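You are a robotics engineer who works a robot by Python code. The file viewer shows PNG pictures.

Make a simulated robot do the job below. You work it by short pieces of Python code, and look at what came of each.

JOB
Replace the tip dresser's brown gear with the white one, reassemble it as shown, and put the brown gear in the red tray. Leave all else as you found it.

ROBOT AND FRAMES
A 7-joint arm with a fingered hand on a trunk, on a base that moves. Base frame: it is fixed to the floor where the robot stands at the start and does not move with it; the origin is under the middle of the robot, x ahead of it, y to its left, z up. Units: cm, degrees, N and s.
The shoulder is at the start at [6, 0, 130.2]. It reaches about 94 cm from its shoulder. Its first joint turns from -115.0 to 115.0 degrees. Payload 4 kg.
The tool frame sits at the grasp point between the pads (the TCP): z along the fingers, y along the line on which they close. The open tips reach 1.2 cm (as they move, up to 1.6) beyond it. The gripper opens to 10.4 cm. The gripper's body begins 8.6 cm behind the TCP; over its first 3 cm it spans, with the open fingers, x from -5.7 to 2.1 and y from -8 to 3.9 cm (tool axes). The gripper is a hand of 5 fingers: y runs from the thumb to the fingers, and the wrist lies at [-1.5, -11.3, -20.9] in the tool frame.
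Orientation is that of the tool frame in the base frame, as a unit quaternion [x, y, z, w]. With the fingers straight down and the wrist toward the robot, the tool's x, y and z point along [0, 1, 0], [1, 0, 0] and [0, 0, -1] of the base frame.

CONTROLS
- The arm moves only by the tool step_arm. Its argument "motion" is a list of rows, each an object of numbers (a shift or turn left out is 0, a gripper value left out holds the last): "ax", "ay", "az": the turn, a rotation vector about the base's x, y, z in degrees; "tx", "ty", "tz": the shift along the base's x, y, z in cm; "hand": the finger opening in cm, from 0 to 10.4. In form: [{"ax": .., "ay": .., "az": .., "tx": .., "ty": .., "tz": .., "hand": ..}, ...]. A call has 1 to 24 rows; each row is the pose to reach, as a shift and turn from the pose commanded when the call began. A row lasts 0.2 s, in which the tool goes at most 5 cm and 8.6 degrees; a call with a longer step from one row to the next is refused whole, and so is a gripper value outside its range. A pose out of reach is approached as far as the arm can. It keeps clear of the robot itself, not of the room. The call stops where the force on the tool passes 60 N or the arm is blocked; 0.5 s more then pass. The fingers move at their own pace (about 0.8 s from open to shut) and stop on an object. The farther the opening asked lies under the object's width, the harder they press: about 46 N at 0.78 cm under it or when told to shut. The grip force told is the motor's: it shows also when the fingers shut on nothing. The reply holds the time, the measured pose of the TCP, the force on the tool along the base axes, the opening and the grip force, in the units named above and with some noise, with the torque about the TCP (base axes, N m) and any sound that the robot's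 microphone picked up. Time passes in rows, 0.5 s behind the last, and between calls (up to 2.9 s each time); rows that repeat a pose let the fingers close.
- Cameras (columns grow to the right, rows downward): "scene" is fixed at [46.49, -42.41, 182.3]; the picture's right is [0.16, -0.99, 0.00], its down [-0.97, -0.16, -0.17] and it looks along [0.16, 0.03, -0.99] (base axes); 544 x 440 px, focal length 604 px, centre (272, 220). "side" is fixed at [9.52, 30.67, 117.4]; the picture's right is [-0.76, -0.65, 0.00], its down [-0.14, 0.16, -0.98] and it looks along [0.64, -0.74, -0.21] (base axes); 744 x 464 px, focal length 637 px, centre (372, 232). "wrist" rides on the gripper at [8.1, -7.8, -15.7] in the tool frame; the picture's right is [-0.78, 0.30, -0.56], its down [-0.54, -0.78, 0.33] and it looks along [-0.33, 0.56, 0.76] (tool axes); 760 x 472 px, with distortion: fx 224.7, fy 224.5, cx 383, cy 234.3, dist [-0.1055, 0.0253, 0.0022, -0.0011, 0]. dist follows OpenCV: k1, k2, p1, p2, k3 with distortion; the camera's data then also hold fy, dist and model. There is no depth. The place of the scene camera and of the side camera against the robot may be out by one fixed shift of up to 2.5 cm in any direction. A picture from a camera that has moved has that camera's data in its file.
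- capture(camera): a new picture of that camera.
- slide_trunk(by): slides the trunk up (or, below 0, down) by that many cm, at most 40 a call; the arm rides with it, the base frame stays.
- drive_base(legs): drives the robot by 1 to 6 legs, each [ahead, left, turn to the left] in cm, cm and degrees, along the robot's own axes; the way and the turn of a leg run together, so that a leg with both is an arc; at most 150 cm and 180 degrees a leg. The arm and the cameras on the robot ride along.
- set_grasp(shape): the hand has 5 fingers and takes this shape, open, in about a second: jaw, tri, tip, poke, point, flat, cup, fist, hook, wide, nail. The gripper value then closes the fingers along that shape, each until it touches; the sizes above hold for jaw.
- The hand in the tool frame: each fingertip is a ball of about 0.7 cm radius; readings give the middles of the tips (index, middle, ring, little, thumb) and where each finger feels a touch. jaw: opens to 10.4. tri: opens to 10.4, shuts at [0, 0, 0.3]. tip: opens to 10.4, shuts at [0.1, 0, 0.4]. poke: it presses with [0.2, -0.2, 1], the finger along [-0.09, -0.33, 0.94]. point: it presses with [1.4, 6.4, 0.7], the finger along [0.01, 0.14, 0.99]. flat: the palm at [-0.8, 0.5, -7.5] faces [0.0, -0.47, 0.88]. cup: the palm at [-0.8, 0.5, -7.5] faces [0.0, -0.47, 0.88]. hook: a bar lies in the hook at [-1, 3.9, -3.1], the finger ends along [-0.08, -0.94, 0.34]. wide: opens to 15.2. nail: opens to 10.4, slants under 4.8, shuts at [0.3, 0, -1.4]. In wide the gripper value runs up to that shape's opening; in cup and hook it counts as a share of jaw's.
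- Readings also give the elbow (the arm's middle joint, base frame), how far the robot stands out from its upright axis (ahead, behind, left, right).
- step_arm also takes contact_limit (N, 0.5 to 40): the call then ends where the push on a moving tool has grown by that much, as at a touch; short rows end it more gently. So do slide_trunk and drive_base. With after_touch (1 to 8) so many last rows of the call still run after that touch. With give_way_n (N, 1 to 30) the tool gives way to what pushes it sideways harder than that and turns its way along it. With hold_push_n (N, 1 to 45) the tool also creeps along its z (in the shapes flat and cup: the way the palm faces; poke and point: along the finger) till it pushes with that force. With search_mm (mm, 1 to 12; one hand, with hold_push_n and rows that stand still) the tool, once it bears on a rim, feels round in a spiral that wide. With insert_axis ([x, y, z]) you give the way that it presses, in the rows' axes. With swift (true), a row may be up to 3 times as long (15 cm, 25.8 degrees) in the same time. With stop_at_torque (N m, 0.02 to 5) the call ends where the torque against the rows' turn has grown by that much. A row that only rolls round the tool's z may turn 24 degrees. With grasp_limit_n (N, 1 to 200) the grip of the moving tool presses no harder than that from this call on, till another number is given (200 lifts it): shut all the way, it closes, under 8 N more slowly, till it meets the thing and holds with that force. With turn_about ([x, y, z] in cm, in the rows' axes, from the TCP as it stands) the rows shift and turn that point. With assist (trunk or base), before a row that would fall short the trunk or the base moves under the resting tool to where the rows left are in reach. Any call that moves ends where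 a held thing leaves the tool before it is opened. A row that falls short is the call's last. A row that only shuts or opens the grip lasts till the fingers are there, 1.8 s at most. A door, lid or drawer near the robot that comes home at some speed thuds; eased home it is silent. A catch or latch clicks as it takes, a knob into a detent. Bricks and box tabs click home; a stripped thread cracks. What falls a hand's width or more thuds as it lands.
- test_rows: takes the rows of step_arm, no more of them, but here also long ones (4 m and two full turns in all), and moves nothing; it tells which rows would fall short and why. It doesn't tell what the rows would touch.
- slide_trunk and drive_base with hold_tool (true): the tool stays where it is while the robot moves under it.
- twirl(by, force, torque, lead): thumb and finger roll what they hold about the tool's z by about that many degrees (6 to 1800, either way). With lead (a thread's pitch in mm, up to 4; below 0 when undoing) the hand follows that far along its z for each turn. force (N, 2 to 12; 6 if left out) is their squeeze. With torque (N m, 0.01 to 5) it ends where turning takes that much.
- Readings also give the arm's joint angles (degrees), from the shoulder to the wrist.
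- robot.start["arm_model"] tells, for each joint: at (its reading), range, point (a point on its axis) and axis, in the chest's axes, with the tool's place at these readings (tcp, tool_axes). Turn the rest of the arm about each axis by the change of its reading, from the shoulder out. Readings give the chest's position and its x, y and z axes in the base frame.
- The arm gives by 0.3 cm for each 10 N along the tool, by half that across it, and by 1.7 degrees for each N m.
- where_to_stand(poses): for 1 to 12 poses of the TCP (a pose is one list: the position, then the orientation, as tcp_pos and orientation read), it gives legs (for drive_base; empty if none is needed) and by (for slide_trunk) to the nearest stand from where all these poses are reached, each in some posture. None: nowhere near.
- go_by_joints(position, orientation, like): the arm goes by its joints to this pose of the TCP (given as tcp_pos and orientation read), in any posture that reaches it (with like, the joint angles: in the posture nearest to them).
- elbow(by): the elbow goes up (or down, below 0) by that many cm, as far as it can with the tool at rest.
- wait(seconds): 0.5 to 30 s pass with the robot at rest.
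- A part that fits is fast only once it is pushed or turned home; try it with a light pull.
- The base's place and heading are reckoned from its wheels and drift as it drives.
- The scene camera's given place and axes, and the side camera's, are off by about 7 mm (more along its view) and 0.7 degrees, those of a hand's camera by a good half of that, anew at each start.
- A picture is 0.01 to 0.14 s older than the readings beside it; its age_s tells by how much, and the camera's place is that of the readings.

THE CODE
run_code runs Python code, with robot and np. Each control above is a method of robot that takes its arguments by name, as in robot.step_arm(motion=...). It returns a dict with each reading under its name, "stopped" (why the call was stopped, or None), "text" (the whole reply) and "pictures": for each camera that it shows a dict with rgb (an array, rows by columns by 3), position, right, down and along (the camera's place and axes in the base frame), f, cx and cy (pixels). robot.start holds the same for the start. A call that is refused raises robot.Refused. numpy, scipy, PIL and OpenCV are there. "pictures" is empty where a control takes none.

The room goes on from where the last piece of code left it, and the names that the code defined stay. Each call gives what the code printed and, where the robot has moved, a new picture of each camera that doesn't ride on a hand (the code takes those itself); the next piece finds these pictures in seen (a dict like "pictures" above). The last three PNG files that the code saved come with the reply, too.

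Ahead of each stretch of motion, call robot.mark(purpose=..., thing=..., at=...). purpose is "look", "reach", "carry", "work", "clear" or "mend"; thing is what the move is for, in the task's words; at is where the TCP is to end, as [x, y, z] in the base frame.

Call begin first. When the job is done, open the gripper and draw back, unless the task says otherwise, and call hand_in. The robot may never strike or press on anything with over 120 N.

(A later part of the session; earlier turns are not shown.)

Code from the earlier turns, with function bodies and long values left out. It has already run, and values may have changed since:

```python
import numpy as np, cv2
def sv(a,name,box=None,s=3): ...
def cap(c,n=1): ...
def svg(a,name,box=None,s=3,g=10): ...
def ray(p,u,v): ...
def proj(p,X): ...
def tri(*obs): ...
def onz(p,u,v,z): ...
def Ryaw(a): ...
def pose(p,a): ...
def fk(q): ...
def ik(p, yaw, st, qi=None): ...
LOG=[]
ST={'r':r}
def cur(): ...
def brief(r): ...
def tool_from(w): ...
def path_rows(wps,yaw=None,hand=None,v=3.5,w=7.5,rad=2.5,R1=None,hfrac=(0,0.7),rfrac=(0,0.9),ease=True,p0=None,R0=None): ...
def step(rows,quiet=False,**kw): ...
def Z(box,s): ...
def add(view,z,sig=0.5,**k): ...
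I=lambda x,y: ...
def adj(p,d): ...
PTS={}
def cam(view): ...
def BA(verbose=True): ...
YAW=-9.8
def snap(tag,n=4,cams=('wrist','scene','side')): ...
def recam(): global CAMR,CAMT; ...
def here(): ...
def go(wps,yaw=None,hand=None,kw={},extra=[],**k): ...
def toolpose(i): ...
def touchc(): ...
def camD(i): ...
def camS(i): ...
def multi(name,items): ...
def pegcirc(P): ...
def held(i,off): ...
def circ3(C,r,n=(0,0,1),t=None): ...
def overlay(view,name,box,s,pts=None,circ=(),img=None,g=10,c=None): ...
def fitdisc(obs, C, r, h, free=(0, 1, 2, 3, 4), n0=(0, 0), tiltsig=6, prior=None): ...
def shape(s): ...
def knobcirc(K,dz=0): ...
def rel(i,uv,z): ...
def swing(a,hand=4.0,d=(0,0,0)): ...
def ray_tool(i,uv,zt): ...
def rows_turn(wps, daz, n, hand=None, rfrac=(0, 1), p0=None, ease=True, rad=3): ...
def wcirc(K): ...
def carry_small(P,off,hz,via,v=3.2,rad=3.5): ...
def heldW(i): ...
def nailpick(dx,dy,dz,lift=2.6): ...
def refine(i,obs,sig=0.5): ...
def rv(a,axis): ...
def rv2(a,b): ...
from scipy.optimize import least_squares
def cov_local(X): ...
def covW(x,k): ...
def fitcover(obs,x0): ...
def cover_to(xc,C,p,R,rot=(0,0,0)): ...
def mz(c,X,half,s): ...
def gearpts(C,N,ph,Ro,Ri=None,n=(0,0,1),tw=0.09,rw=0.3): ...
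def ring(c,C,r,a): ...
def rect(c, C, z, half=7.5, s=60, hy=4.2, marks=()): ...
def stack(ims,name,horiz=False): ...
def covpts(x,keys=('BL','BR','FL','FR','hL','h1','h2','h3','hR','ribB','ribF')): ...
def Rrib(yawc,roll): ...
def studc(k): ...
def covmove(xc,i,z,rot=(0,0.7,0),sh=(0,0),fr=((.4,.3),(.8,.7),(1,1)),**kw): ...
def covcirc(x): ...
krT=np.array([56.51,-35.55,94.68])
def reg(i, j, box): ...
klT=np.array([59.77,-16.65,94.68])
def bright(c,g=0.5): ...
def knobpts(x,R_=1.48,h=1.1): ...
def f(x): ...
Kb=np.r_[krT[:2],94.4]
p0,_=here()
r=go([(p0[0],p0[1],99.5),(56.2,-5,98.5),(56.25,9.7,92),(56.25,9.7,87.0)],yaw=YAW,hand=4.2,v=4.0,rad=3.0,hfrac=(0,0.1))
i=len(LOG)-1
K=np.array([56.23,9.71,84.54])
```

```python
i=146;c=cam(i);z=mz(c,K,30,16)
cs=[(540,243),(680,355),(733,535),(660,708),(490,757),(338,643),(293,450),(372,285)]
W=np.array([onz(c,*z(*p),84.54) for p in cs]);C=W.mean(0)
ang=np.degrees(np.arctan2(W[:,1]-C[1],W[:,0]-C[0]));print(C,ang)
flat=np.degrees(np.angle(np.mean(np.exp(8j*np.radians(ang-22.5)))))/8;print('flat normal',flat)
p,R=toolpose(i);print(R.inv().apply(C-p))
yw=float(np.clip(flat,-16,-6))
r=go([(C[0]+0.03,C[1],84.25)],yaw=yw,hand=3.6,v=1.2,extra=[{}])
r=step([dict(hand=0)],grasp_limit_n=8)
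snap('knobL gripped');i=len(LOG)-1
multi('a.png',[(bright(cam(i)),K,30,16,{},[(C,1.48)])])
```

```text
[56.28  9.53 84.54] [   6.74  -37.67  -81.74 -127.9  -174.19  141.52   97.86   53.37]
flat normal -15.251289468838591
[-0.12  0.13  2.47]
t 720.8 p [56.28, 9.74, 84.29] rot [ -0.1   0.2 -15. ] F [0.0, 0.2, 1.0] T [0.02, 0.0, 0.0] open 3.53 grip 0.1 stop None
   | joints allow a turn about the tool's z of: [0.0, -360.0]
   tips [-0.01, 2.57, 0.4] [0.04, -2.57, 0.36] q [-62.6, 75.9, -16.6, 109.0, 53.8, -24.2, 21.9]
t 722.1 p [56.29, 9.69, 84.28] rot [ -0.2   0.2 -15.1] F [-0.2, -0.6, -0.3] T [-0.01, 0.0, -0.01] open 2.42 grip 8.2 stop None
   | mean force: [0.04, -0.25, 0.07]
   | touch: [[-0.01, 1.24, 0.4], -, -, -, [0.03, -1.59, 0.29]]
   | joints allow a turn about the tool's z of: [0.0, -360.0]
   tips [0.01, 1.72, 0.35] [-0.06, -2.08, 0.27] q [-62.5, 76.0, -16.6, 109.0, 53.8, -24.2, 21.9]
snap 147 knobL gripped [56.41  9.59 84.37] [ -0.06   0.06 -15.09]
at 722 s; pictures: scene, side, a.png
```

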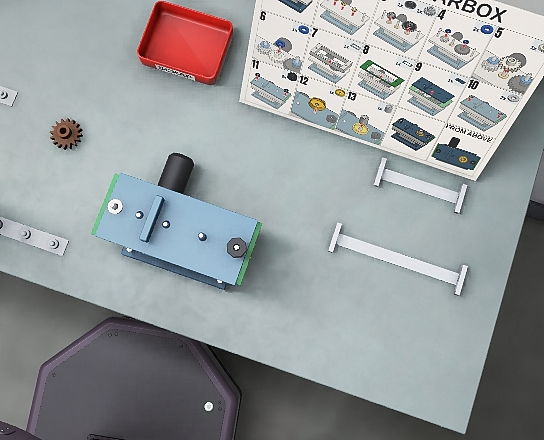

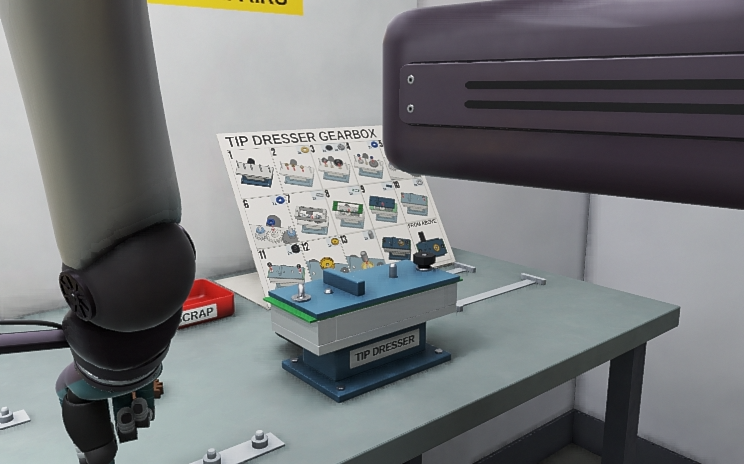

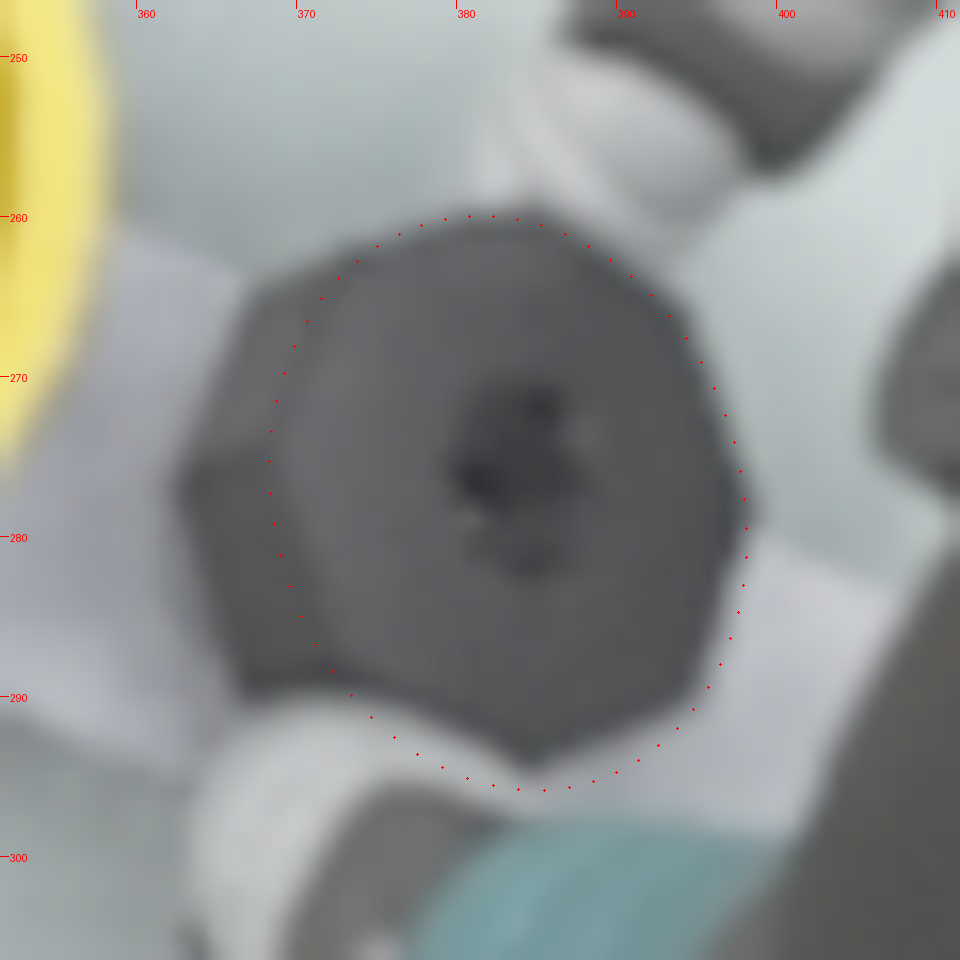

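```python
robot.mark(purpose='carry',thing='left knob onto the left stud',at=[59.9,-16.65,95.0])
p0,_=here()
r=go([(p0[0],p0[1],91),(57.8,-4,99.0),(59.95,-16.67,99.0),(59.97,-16.67,96.75)],yaw=YAW,v=3.5,rad=3.0,extra=[{}],rfrac=(0.2,0.8))
snap('knobL over stud',n=10);i=len(LOG)-1
Kb=held(i,[0.0,-0.15,1.55])
multi('a.png',[(bright(cam(i)),Kb,30,16,{},[(np.r_[klT[:2],92.95],1.1)]),(bright(camD(i)),Kb,22,22,{},[(klT,.4),(np.r_[klT[:2],92.95],1.1)])])
```

```text
t 725.7 p [59.95, -16.75, 96.68] rot [ 0.   0.  -9.8] F [0.0, -0.3, 0.6] T [0.01, 0.03, -0.02] open 2.44 grip 8.0 stop None
   | touch: [[0.15, 1.21, 0.38], -, -, -, [0.02, -1.52, 0.34]]
   | joints allow a turn about the tool's z of: [220.0, -340.0]
   tips [0.03, 1.7, 0.36] [-0.06, -2.08, 0.27] q [-9.2, 52.8, -19.2, 130.7, -12.4, -39.7, 24.5]
snap 148 knobL over stud [ 60.05 -16.97  96.82] [-0.03  0.04 -9.88]
at 726 s; pictures: scene, side, a.png
```

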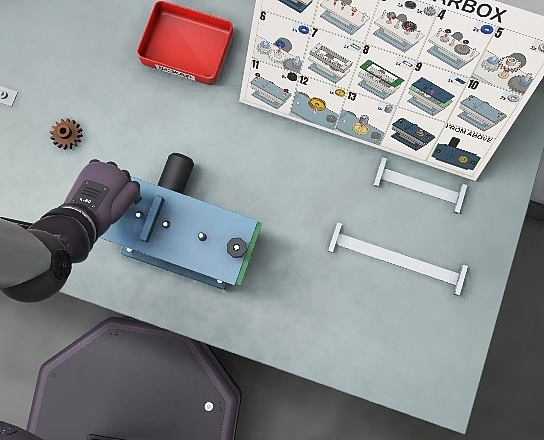

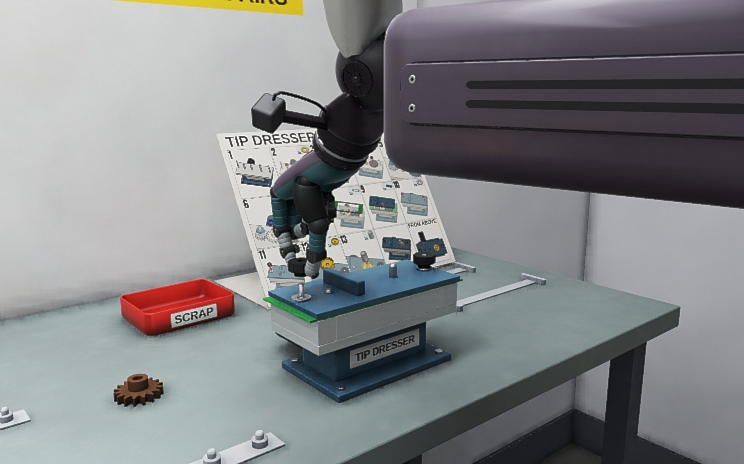

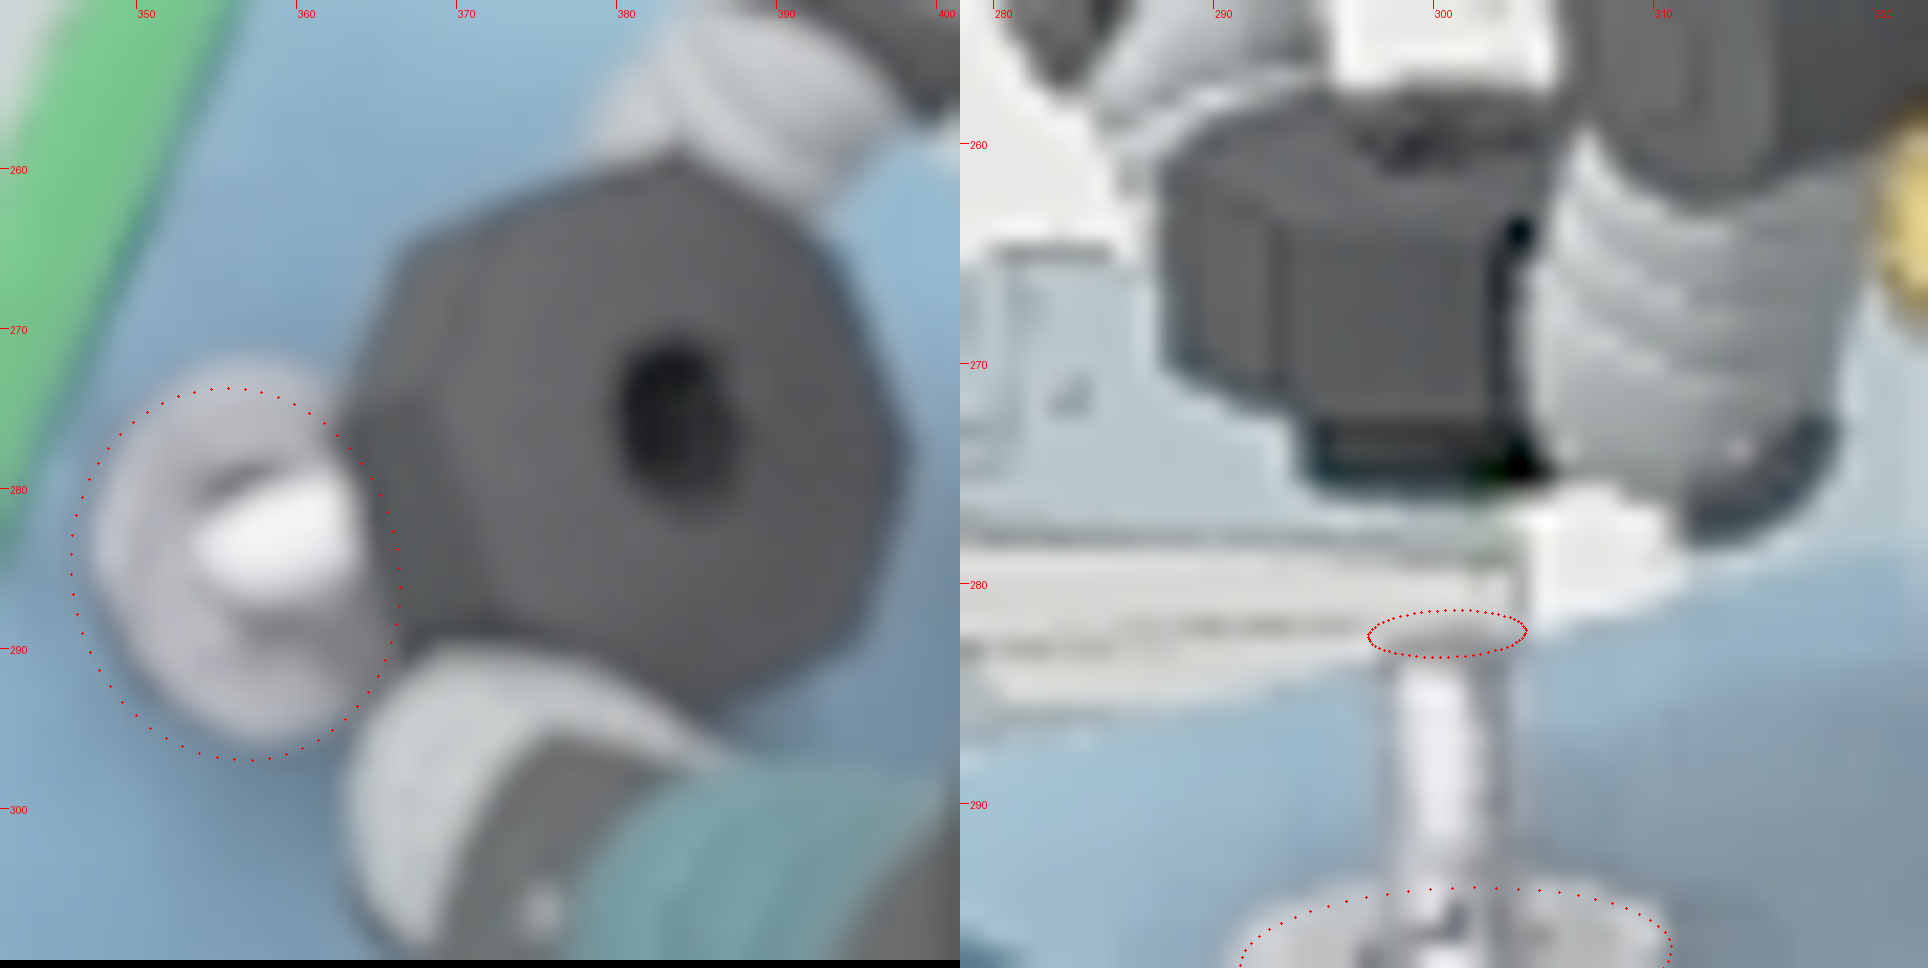

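```python
i=148
zw=mz(cam(i),Kb,30,16);zs=mz(camD(i),Kb,22,22)
cw,cd=cam(i),camD(i)
Wc=np.r_[klT[:2],92.95]
dw=zw(256,547)-proj(cw,Wc); ds=np.array([zs(1450-960,640)[0]-proj(cd,klT)[0],0]);print(dw,ds)
obsT={0:(680,145),1:(832,248),2:(915,455),3:(860,650),6:(430,392),7:(500,210)}
obsB={7:(402,248),6:(335,425)}
def f(x):
    T,B,n=knobpts(x,1.47,x[6]);r=[]
    for k,uv in obsT.items(): r+=list(proj(cw,T[k])+dw-zw(*uv))
    for k,uv in obsB.items(): r+=list(proj(cw,B[k])+dw-zw(*uv))
    r+=list(proj(cw,x[:3])+dw-zw(682,425))
    r+=list(proj(cd,x[:3])+ds-zs(1425-960,150))
    r+=list(proj(cd,B[6])+ds-zs(1283-960,412));r+=list(proj(cd,B[5])+ds-zs(1495-960,420));r+=list(proj(cd,T[6])+ds-zs(1283-960,222));r+=list(proj(cd,T[5])+ds-zs(1500-960,230))
    r+=[(x[6]-1.05)*5]
    return np.array(r)
s=least_squares(f,np.r_[59.8,-16.7,96.9,0,0,-9.8,1.1]);print(s.x,s.fun.round(1))
T,B,n=knobpts(s.x,1.47,s.x[6]);b=s.x[:3]-1.7*n;print('n',n,'bottom',b,'need',klT-b)
print(proj(cd,b)+ds, zs(1430-960,500))
```

```text
[ 1.   -1.55] [0.12 0.  ]
[ 59.81 -16.81  97.21  -0.84   0.44 -10.92   1.  ] [-0.3 -0.1  0.5  0.1 -0.2 -0.1 -0.5 -0.2 -0.3 -0.1  0.1 -0.9  0.2 -0.4 -0.5  0.2 -0.2 -0.1  1.3 -0.1  0.4  0.1  0.8 -0.1 -0.  -0.1  0.2 -0.3 -0.2]
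n [0.01 0.01 1.  ] bottom [ 59.8  -16.84  95.51] need [-0.03  0.19 -0.83]
[301.6  274.79] (299.8636363636364, 276.22727272727275)
at 726 s; pictures: none, as the robot has not moved
```

```python
r=step([dict(tx=0.0,ty=0.13,tz=-0.3),dict(tx=0.0,ty=0.13,tz=-0.55)])
r=step([{'tx':0}]*10,hold_push_n=2.5)
snap('knobL sunk',n=6);i=len(LOG)-1
Kb=held(i,[0,-0.15,1.3])
multi('a.png',[(bright(cam(i)),Kb,30,16,{},[]),(bright(camD(i)),Kb,22,22,{},[(klT,.4)])])
```

```text
t 726.4 p [59.94, -16.8, 96.2] rot [ 0.   0.2 -9.8] F [0.0, -0.4, -0.5] T [0.02, 0.01, 0.01] open 2.44 grip 7.8 stop None
   | touch: [[0.11, 1.17, 0.43], -, -, -, [0.02, -1.53, 0.31]]
   | joints allow a turn about the tool's z of: [220.0, -340.0]
   tips [0.03, 1.7, 0.36] [-0.06, -2.08, 0.27] q [-9.5, 54.1, -19.0, 130.3, -11.5, -40.4, 24.4]
t 728.8 p [59.98, -16.72, 95.47] rot [ 0.   0.2 -9.8] F [-0.6, 0.2, -0.3] T [0.0, -0.01, -0.02] open 2.42 grip 7.7 stop None
   | mean force: [0.15, 0.08, -0.05]
   | touch: [[0.07, 1.22, 0.39], -, -, -, [-0.05, -1.53, 0.25]]
   | joints allow a turn about the tool's z of: [220.0, -340.0]
   tips [0.03, 1.7, 0.36] [-0.06, -2.08, 0.27] q [-9.5, 55.5, -18.7, 129.7, -11.0, -41.1, 24.3]
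snap 149 knobL sunk [ 60.03 -16.65  95.59] [-0.02  0.07 -9.87]
at 729 s; pictures: scene, side, a.png
```

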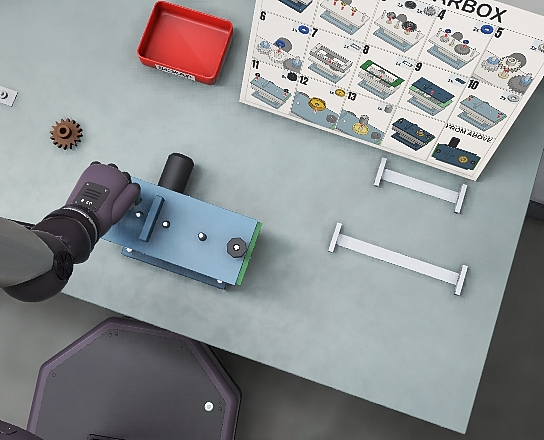

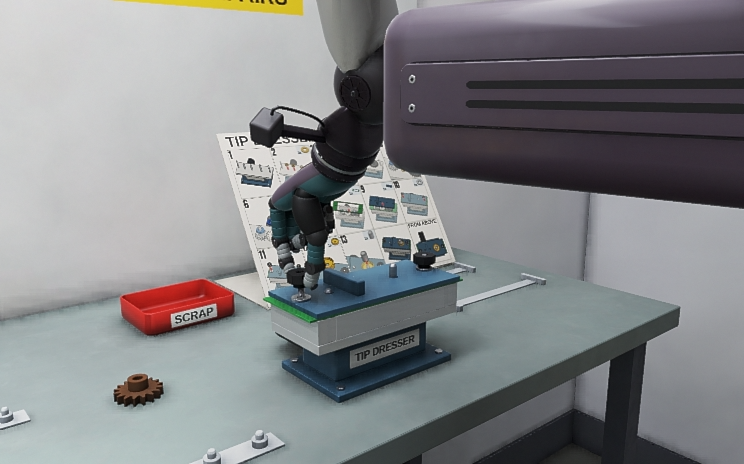

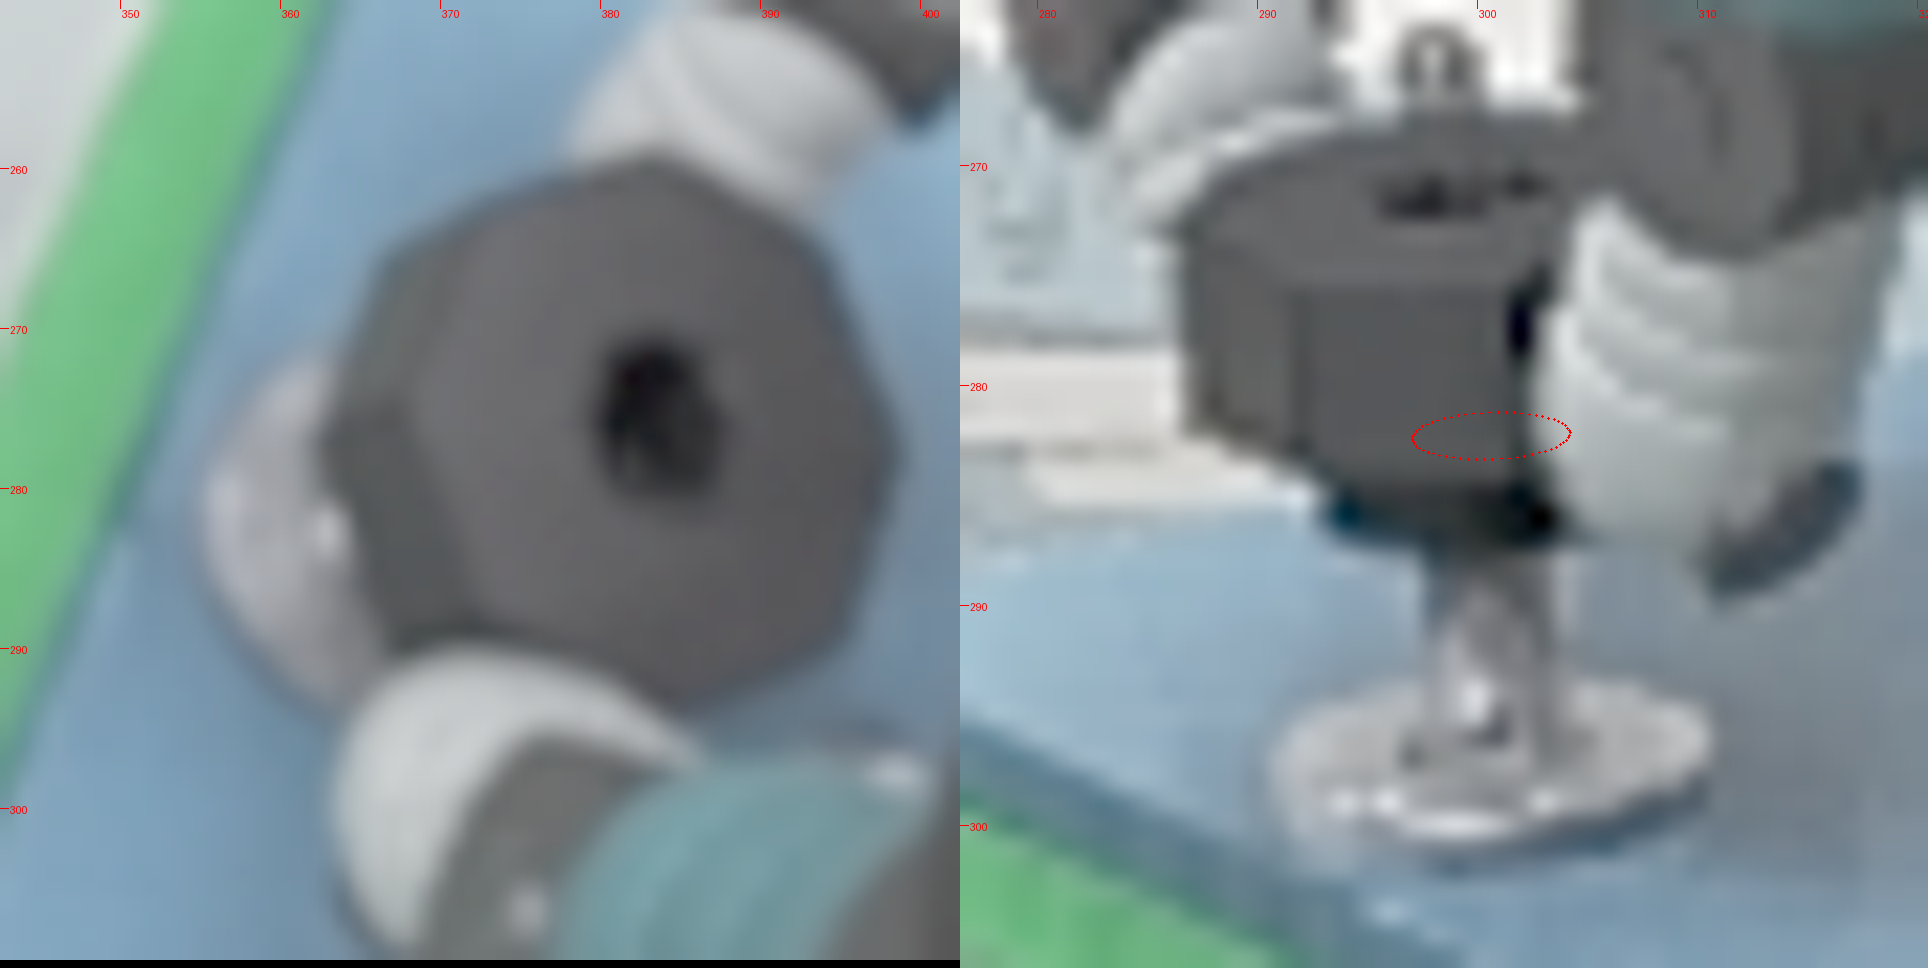

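```python
r=step([dict(tx=-0.03,tz=-0.2),dict(tx=-0.06,tz=-0.4)]+[dict(tx=-0.06,tz=-0.4)]*7,hold_push_n=2.5)
snap('knobL sunk2',n=6);i=len(LOG)-1
Kb=np.r_[klT[:2],94.4]
multi('a.png',[(bright(cam(i)),Kb,30,16,{},[(np.r_[klT[:2],95.15],1.48)]),(bright(camD(i)),Kb,22,22,{},[(np.r_[klT[:2],95.15],1.48)])])
```

```text
t 730.8 p [59.94, -16.75, 94.71] rot [  0.    0.2 -10. ] F [-0.7, -1.3, 3.1] T [0.0, 0.02, 0.0] open 2.2 grip 8.3 stop None
   | mean force: [-0.9, -1.48, 1.18]
   | touch: [[0.09, 1.17, 0.44], -, -, -, [0.02, -1.5, 0.29]]
   | joints allow a turn about the tool's z of: [220.0, -340.0]
   tips [-0.04, 1.68, 0.45] [-0.06, -2.08, 0.27] q [-9.3, 57.2, -18.4, 129.1, -10.4, -42.1, 24.2]
snap 150 knobL sunk2 [ 59.95 -16.78  94.72] [ -0.     0.1  -10.01]
at 731 s; pictures: scene, side, a.png
```

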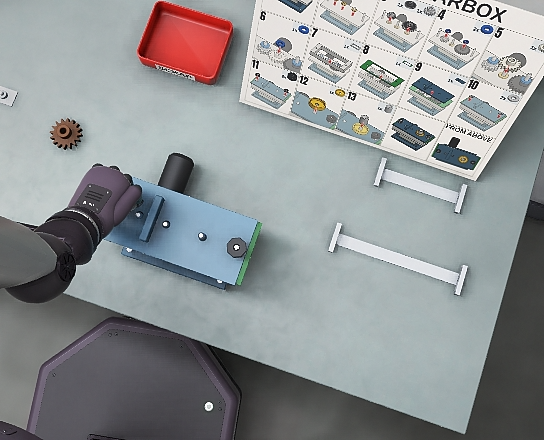

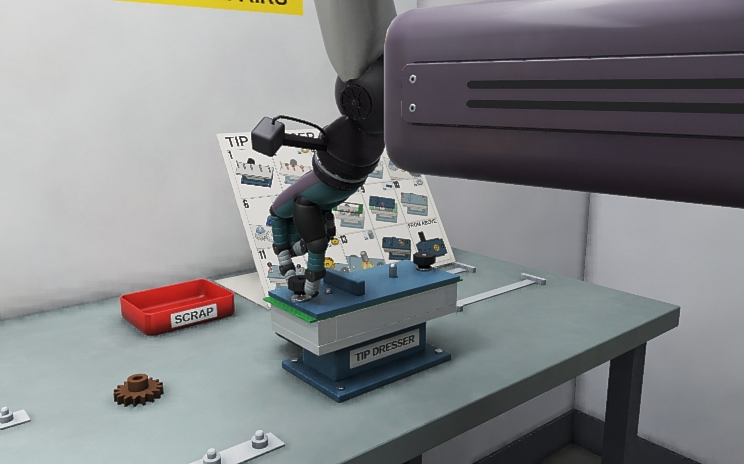

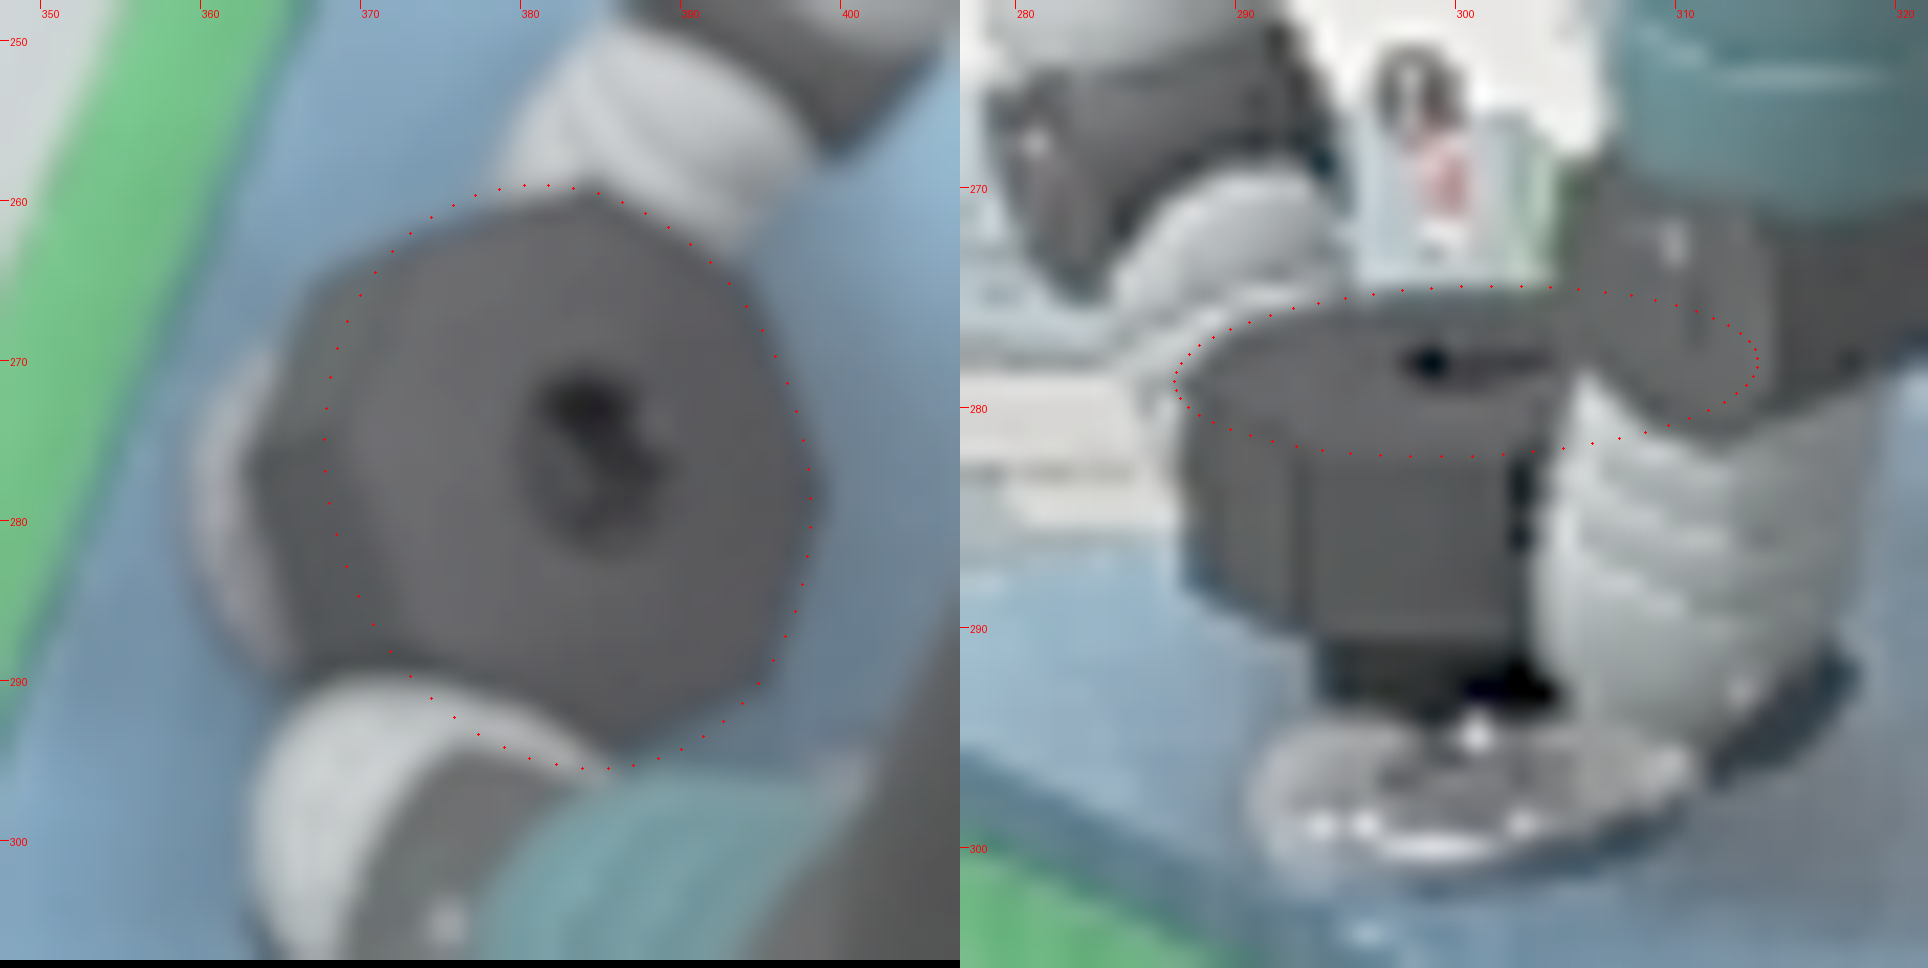

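```python
robot.mark(purpose='work',thing='left knob: screw it down',at=[59.85,-16.7,94.2])
r=robot.twirl(by=1700,force=6,torque=0.2,lead=1.25);ST['r']=r;ST['hand']=r['opening'];brief(r)
snap('knobL twirl1',n=8);i=len(LOG)-1
multi('a.png',[(bright(cam(i)),Kb,30,16,{},[(np.r_[klT[:2],94.62],1.48),(np.r_[klT[:2],94.62],.45)]),(bright(camD(i)),Kb,22,22,{},[(np.r_[klT[:2],94.62],1.48),(np.r_[klT[:2],93.57],1.48)])])
```

```text
t 817.0 p [60.13, -17.46, 94.17] rot [  -2.6   -2.  -114.8] F [1.4, 0.0, 0.1] T [-0.09, 0.03, -0.01] open 4.06 grip 9.3 stop the grip shut on nothing
   | mean force: [0.2, 1.36, 0.25]
   | touch: [[0.35, 3.18, 1.21], -, -, -, [-0.12, -2.06, 0.35]]
   | fingers rolled: 1348.0
   | strokes: 31
   | stopped: the grip shut on nothing
   tips [-0.03, 3.01, 0.42] [0.03, -2.47, 0.19] q [-53.5, 86.7, -59.5, 101.0, 45.1, 52.9, 95.4]
snap 151 knobL twirl1 [ 60.01 -17.7   94.18] [  -2.67   -2.   -114.96]
at 818 s; pictures: scene, side, a.png
```

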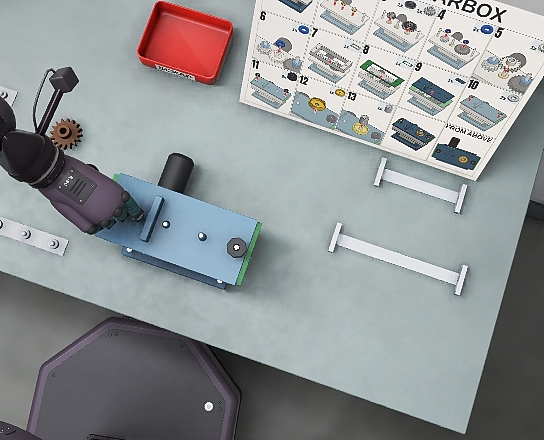

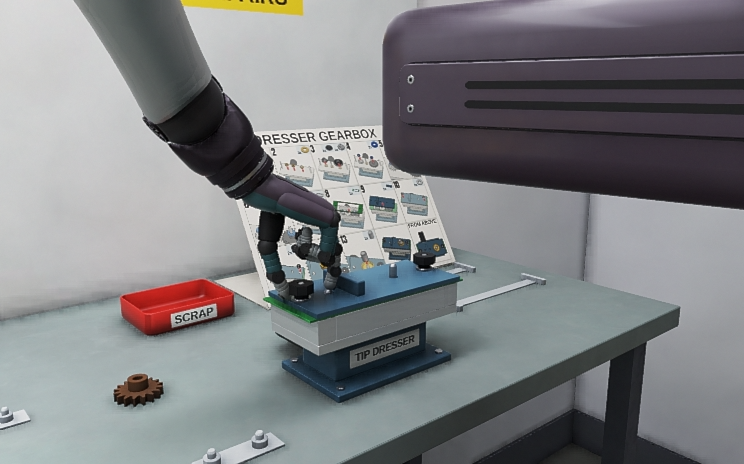

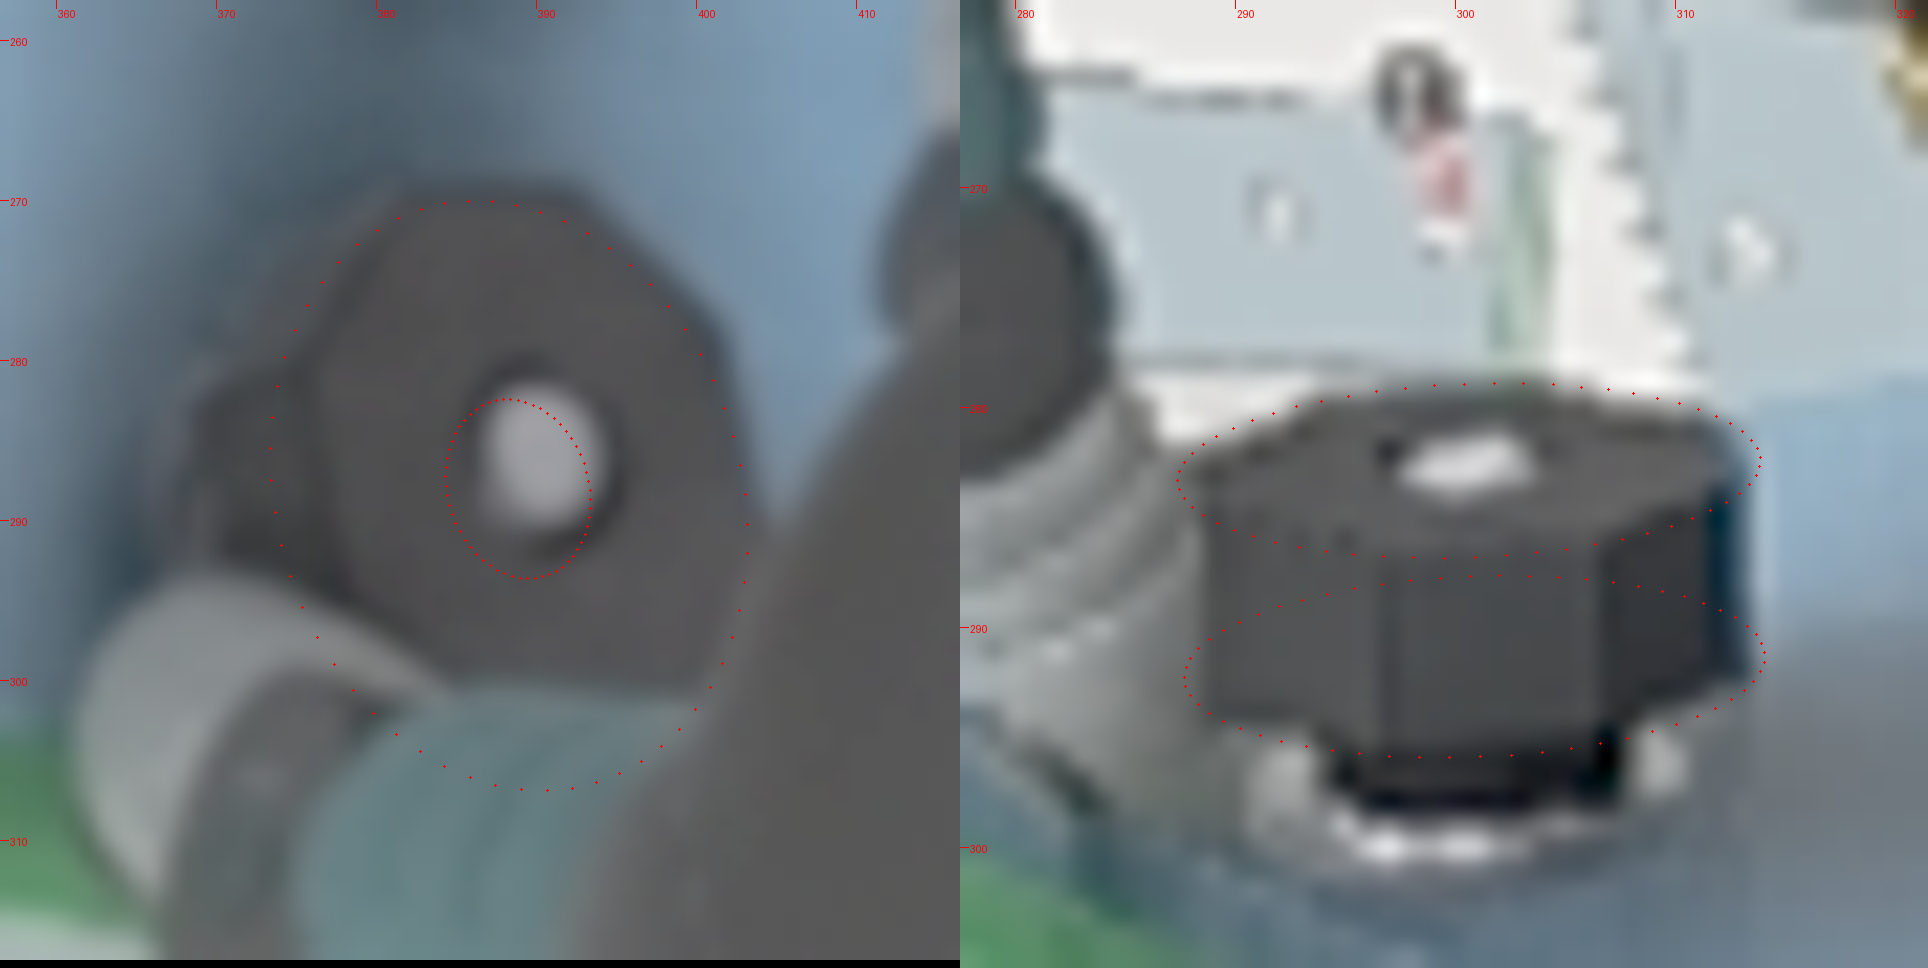

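```python
r=ST['r'];print(r['text'])
p,R=here();print(p,np.degrees((R*Ryaw(0).inv()).as_rotvec()))
print('index touch',p+R.apply([0.35,3.18,1.21]),'thumb touch',p+R.apply([-0.12,-2.06,0.35]))
print({k:v for k,v in PTS.items()})
snap('knobL after',n=8);i=len(LOG)-1
multi('a.png',[(bright(camD(k)),Kb,20,15,{},[(np.r_[klT[:2],94.62],1.48)]) for k in (0,1,i)])
multi('b.png',[(bright(camD(i),0.7),Kb,70,7,{},[]),(bright(cam(i),0.7),Kb,90,5,{},[])])
```

```text
time: 817.0
tcp_pos: [60.13, -17.46, 94.17]
orientation: [0.976, -0.215, -0.003, 0.024]
ft_force: [1.4, 0.0, 0.1]
mean force: [0.2, 1.36, 0.25]
wrist_torque: [-0.09, 0.03, -0.01]
opening: 4.06
gripper_force: 9.3
shape: tip
fingertips: [[-0.03, 3.01, 0.42], [-0.84, -0.19, -5.88], [-2.53, -0.53, -6.6], [-3.72, -0.49, -7.13], [0.03, -2.47, 0.19]]
touch: [[0.35, 3.18, 1.21], -, -, -, [-0.12, -2.06, 0.35]]
joint angles: [-53.5, 86.7, -59.5, 101.0, 45.1, 52.9, 95.4]
elbow: [43.45, 16.34, 132.24]
trunk travel left (down, up): [-88.4, 10.6]
robot x, y, heading: [16.26, -11.9, -0.0]
stands out: [52.9, 27.6, 36.6, 27.6]
chest position: [16.61, -11.54, 130.38]
chest axes: [[1.0, 0.0001, -0.0016], [-0.0001, 1.0, -0.0017], [0.0016, 0.0017, 1.0]]
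fingers rolled: 1348.0
strokes: 31
stopped: the grip shut on nothing
[ 60.06 -17.56  94.2 ] [  -2.51   -2.22 -114.91]
index touch [ 59.02 -20.64  93.15] thumb touch [ 60.81 -15.66  93.75]
{'bFL': array([ 54.68, -17.55,  83.31]), 'bFR': array([ 52.04, -32.95,  83.34]), 'baseFL': array([ 53.81, -16.26,  82.78]), 'cBL': array([ 65.  , -16.13,  92.68]), 'cBR': array([ 61.26, -37.8 ,  92.65]), 'cFL': array([ 55.02, -14.41,  92.66]), 'cFR': array([ 51.27, -36.06,  92.67]), 'cut': array([ 57.39, -30.15,  95.97]), 'dish': array([ 57.35, -30.1 ,  93.88]), 'gBL': array([ 64.94, -15.33,  92.08]), 'gBR': array([ 60.92, -38.53,  92.08]), 'gFL': array([ 55.3 , -13.67,  92.07]), 'gFR': array([ 51.31, -36.86,  92.04]), 'kL': array([ 59.76, -16.62,  94.68]), 'kR': array([ 56.5 , -35.52,  94.68]), 'p1': array([53.65, -5.05, 83.64]), 'p2': array([54.52, -0.12, 83.66]), 'pB': array([77.36,  9.2 , 83.65]), 'r1L': array([ 74.3 , -56.22,  82.72]), 'r2L': array([ 62.13, -50.28,  82.72]), 'ribB': array([ 62.09, -23.  ,  94.43]), 'ribF': array([ 55.41, -21.88,  94.46]), 's1': array([ 59.13, -20.27,  93.09]), 's2': array([ 58.37, -24.49,  93.15]), 'sBL': array([ 82.62, -30.8 ,  82.62]), 'sTL': array([ 97.19, -33.32, 108.63]), 'sTR': array([ 89.98, -74.79, 108.65]), 'stB': array([54.69, -7.23, 82.25]), 'stF': array([51.96, -6.78, 82.24]), 'cutT14': array([58.13,  6.05, 94.2 ]), 'p3': array([55.4 ,  4.9 , 83.64]), 'p4': array([56.22,  9.84, 83.64]), 'p5': array([57.06, 14.76, 83.64]), 'p6': array([57.87, 19.67, 83.64]), 'pB2': array([78.41, 15.16, 83.64])}
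snap 152 knobL after [ 59.99 -17.65  94.22] [  -2.41   -2.41 -115.  ]
at 821 s; pictures: a.png, b.png
```

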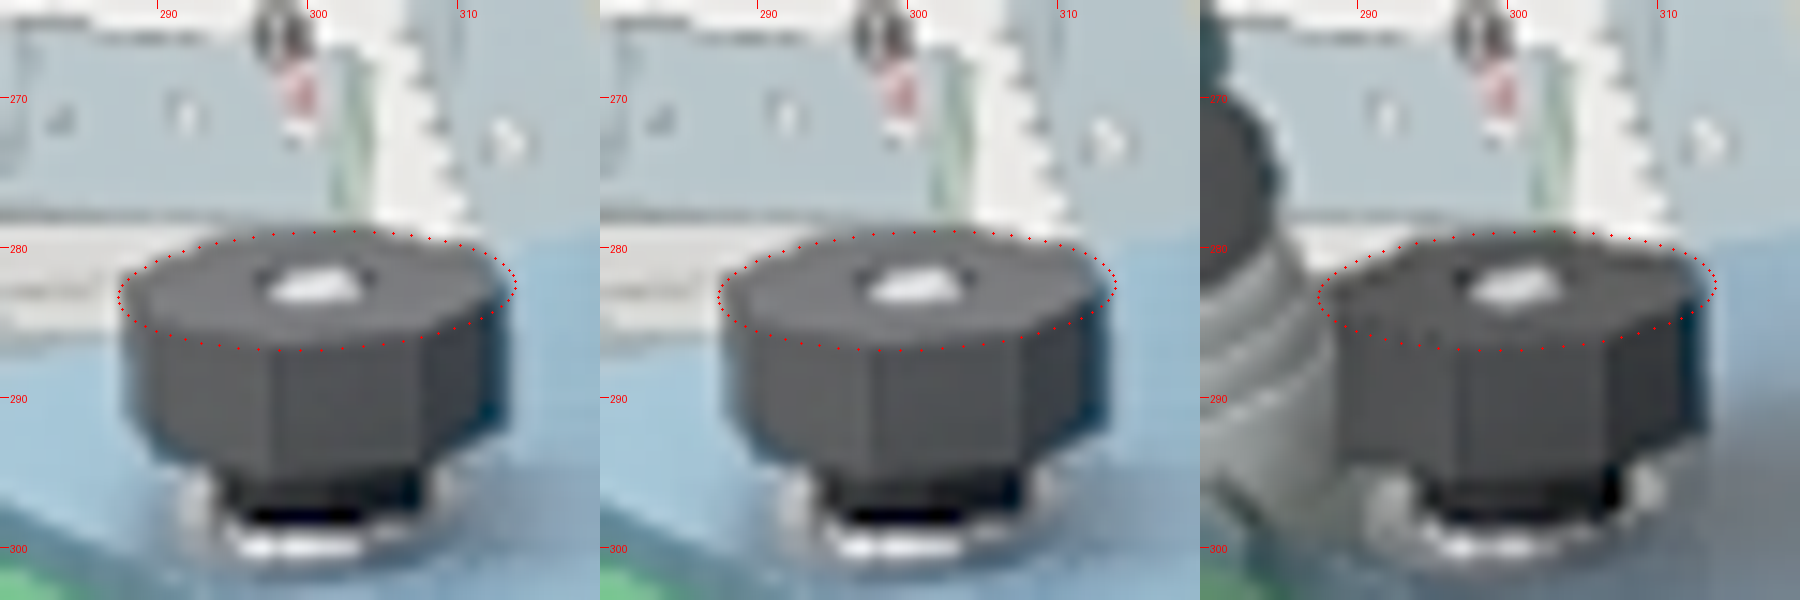

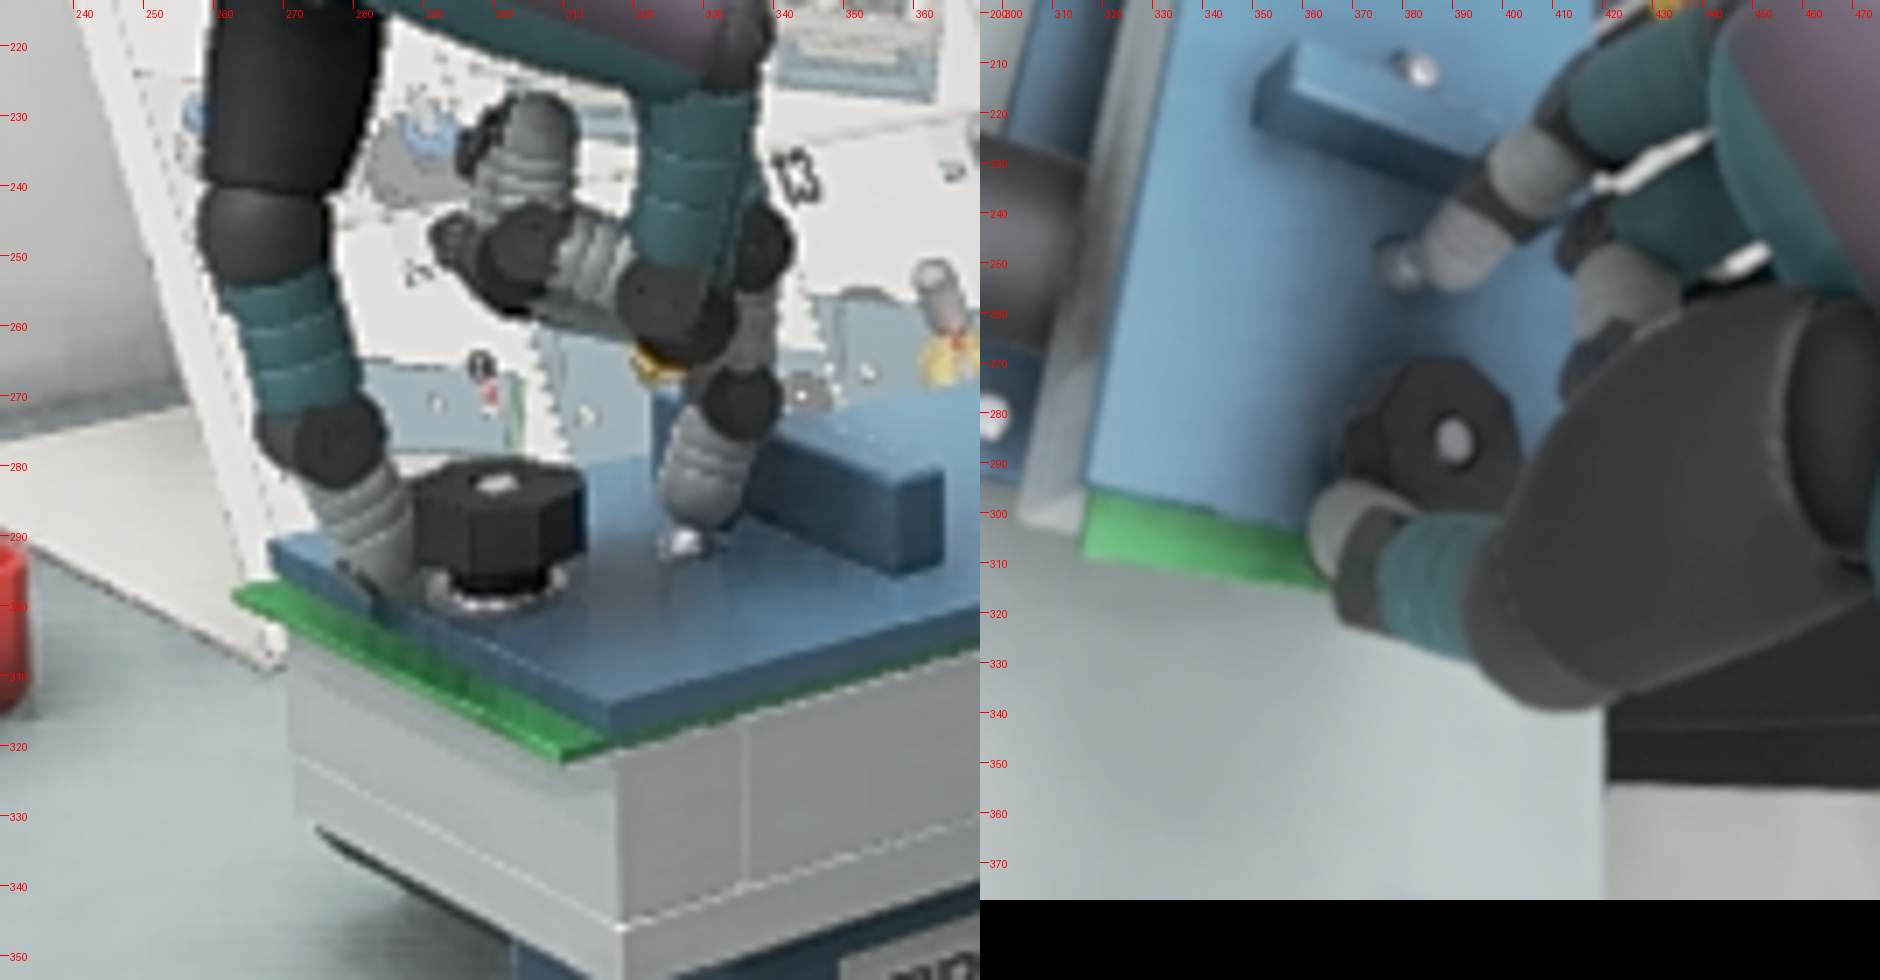

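```python
c=cam(151);z=mz(c,Kb,30,16)
cs=[(400,190),(575,180),(722,335),(310,360),(355,600)]
W=np.array([onz(c,*z(*q),94.62) for q in cs]);C=onz(c,*z(540,458),94.64)
ang=np.degrees(np.arctan2(W[:,1]-C[1],W[:,0]-C[0]));print(C,ang)
flat=np.degrees(np.angle(np.mean(np.exp(8j*np.radians(ang-22.5)))))/8;print('flat normal',flat)
cands=flat+45*np.arange(-4,1);yw=cands[np.argmin(abs(cands+108))];print('yaw',yw)
robot.mark(purpose='mend',thing='left knob: free the finger and take it squarely',at=[59.8,-16.68,94.45])
p0,R0=here()
d=np.array([59.8,-16.68,94.45])-p0;a=np.degrees((Ryaw(yw)*R0.inv()).as_rotvec());print(d,a)
rows=[dict(hand=4.2),dict(hand=4.2,tz=0.45)]
for t in (0.3,0.65,1.0,1.0):
    rows.append(dict(hand=4.2-0.4*t,tx=d[0]*t,ty=d[1]*t,tz=0.45+(d[2]-0.45)*t,ax=a[0]*t,ay=a[1]*t,az=a[2]*t))
r=step(rows)
snap('knobL recentred',n=6);i=len(LOG)-1
multi('a.png',[(bright(cam(i)),Kb,35,14,{'tcp':here()[0]},[(np.r_[klT[:2],94.62],1.48)]),(bright(camD(i)),Kb,35,14,{},[])])
```

```text
[ 59.64 -16.8   94.64] [ -62.07 -105.89 -151.98  -18.36   31.23]
flat normal 6.078989419836402
yaw -128.9210105801636
[-0.26  0.88  0.25] [  2.6   -1.1  -13.98]
t 822.8 p [59.89, -16.66, 94.2] rot [   0.1   -0.1 -128.6] F [0.1, 0.4, -0.5] T [0.0, -0.01, -0.04] open 3.73 grip 0.1 stop None
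   | joints allow a turn about the tool's z of: [100.0, -360.0]
   tips [0.03, 2.53, 0.34] [0.02, -2.69, 0.29] q [-50.0, 85.4, -59.7, 98.1, 46.9, 61.2, 103.8]
snap 153 knobL recentred [ 59.76 -16.77  94.28] [   0.13   -0.12 -128.66]
at 823 s; pictures: scene, side, a.png
```

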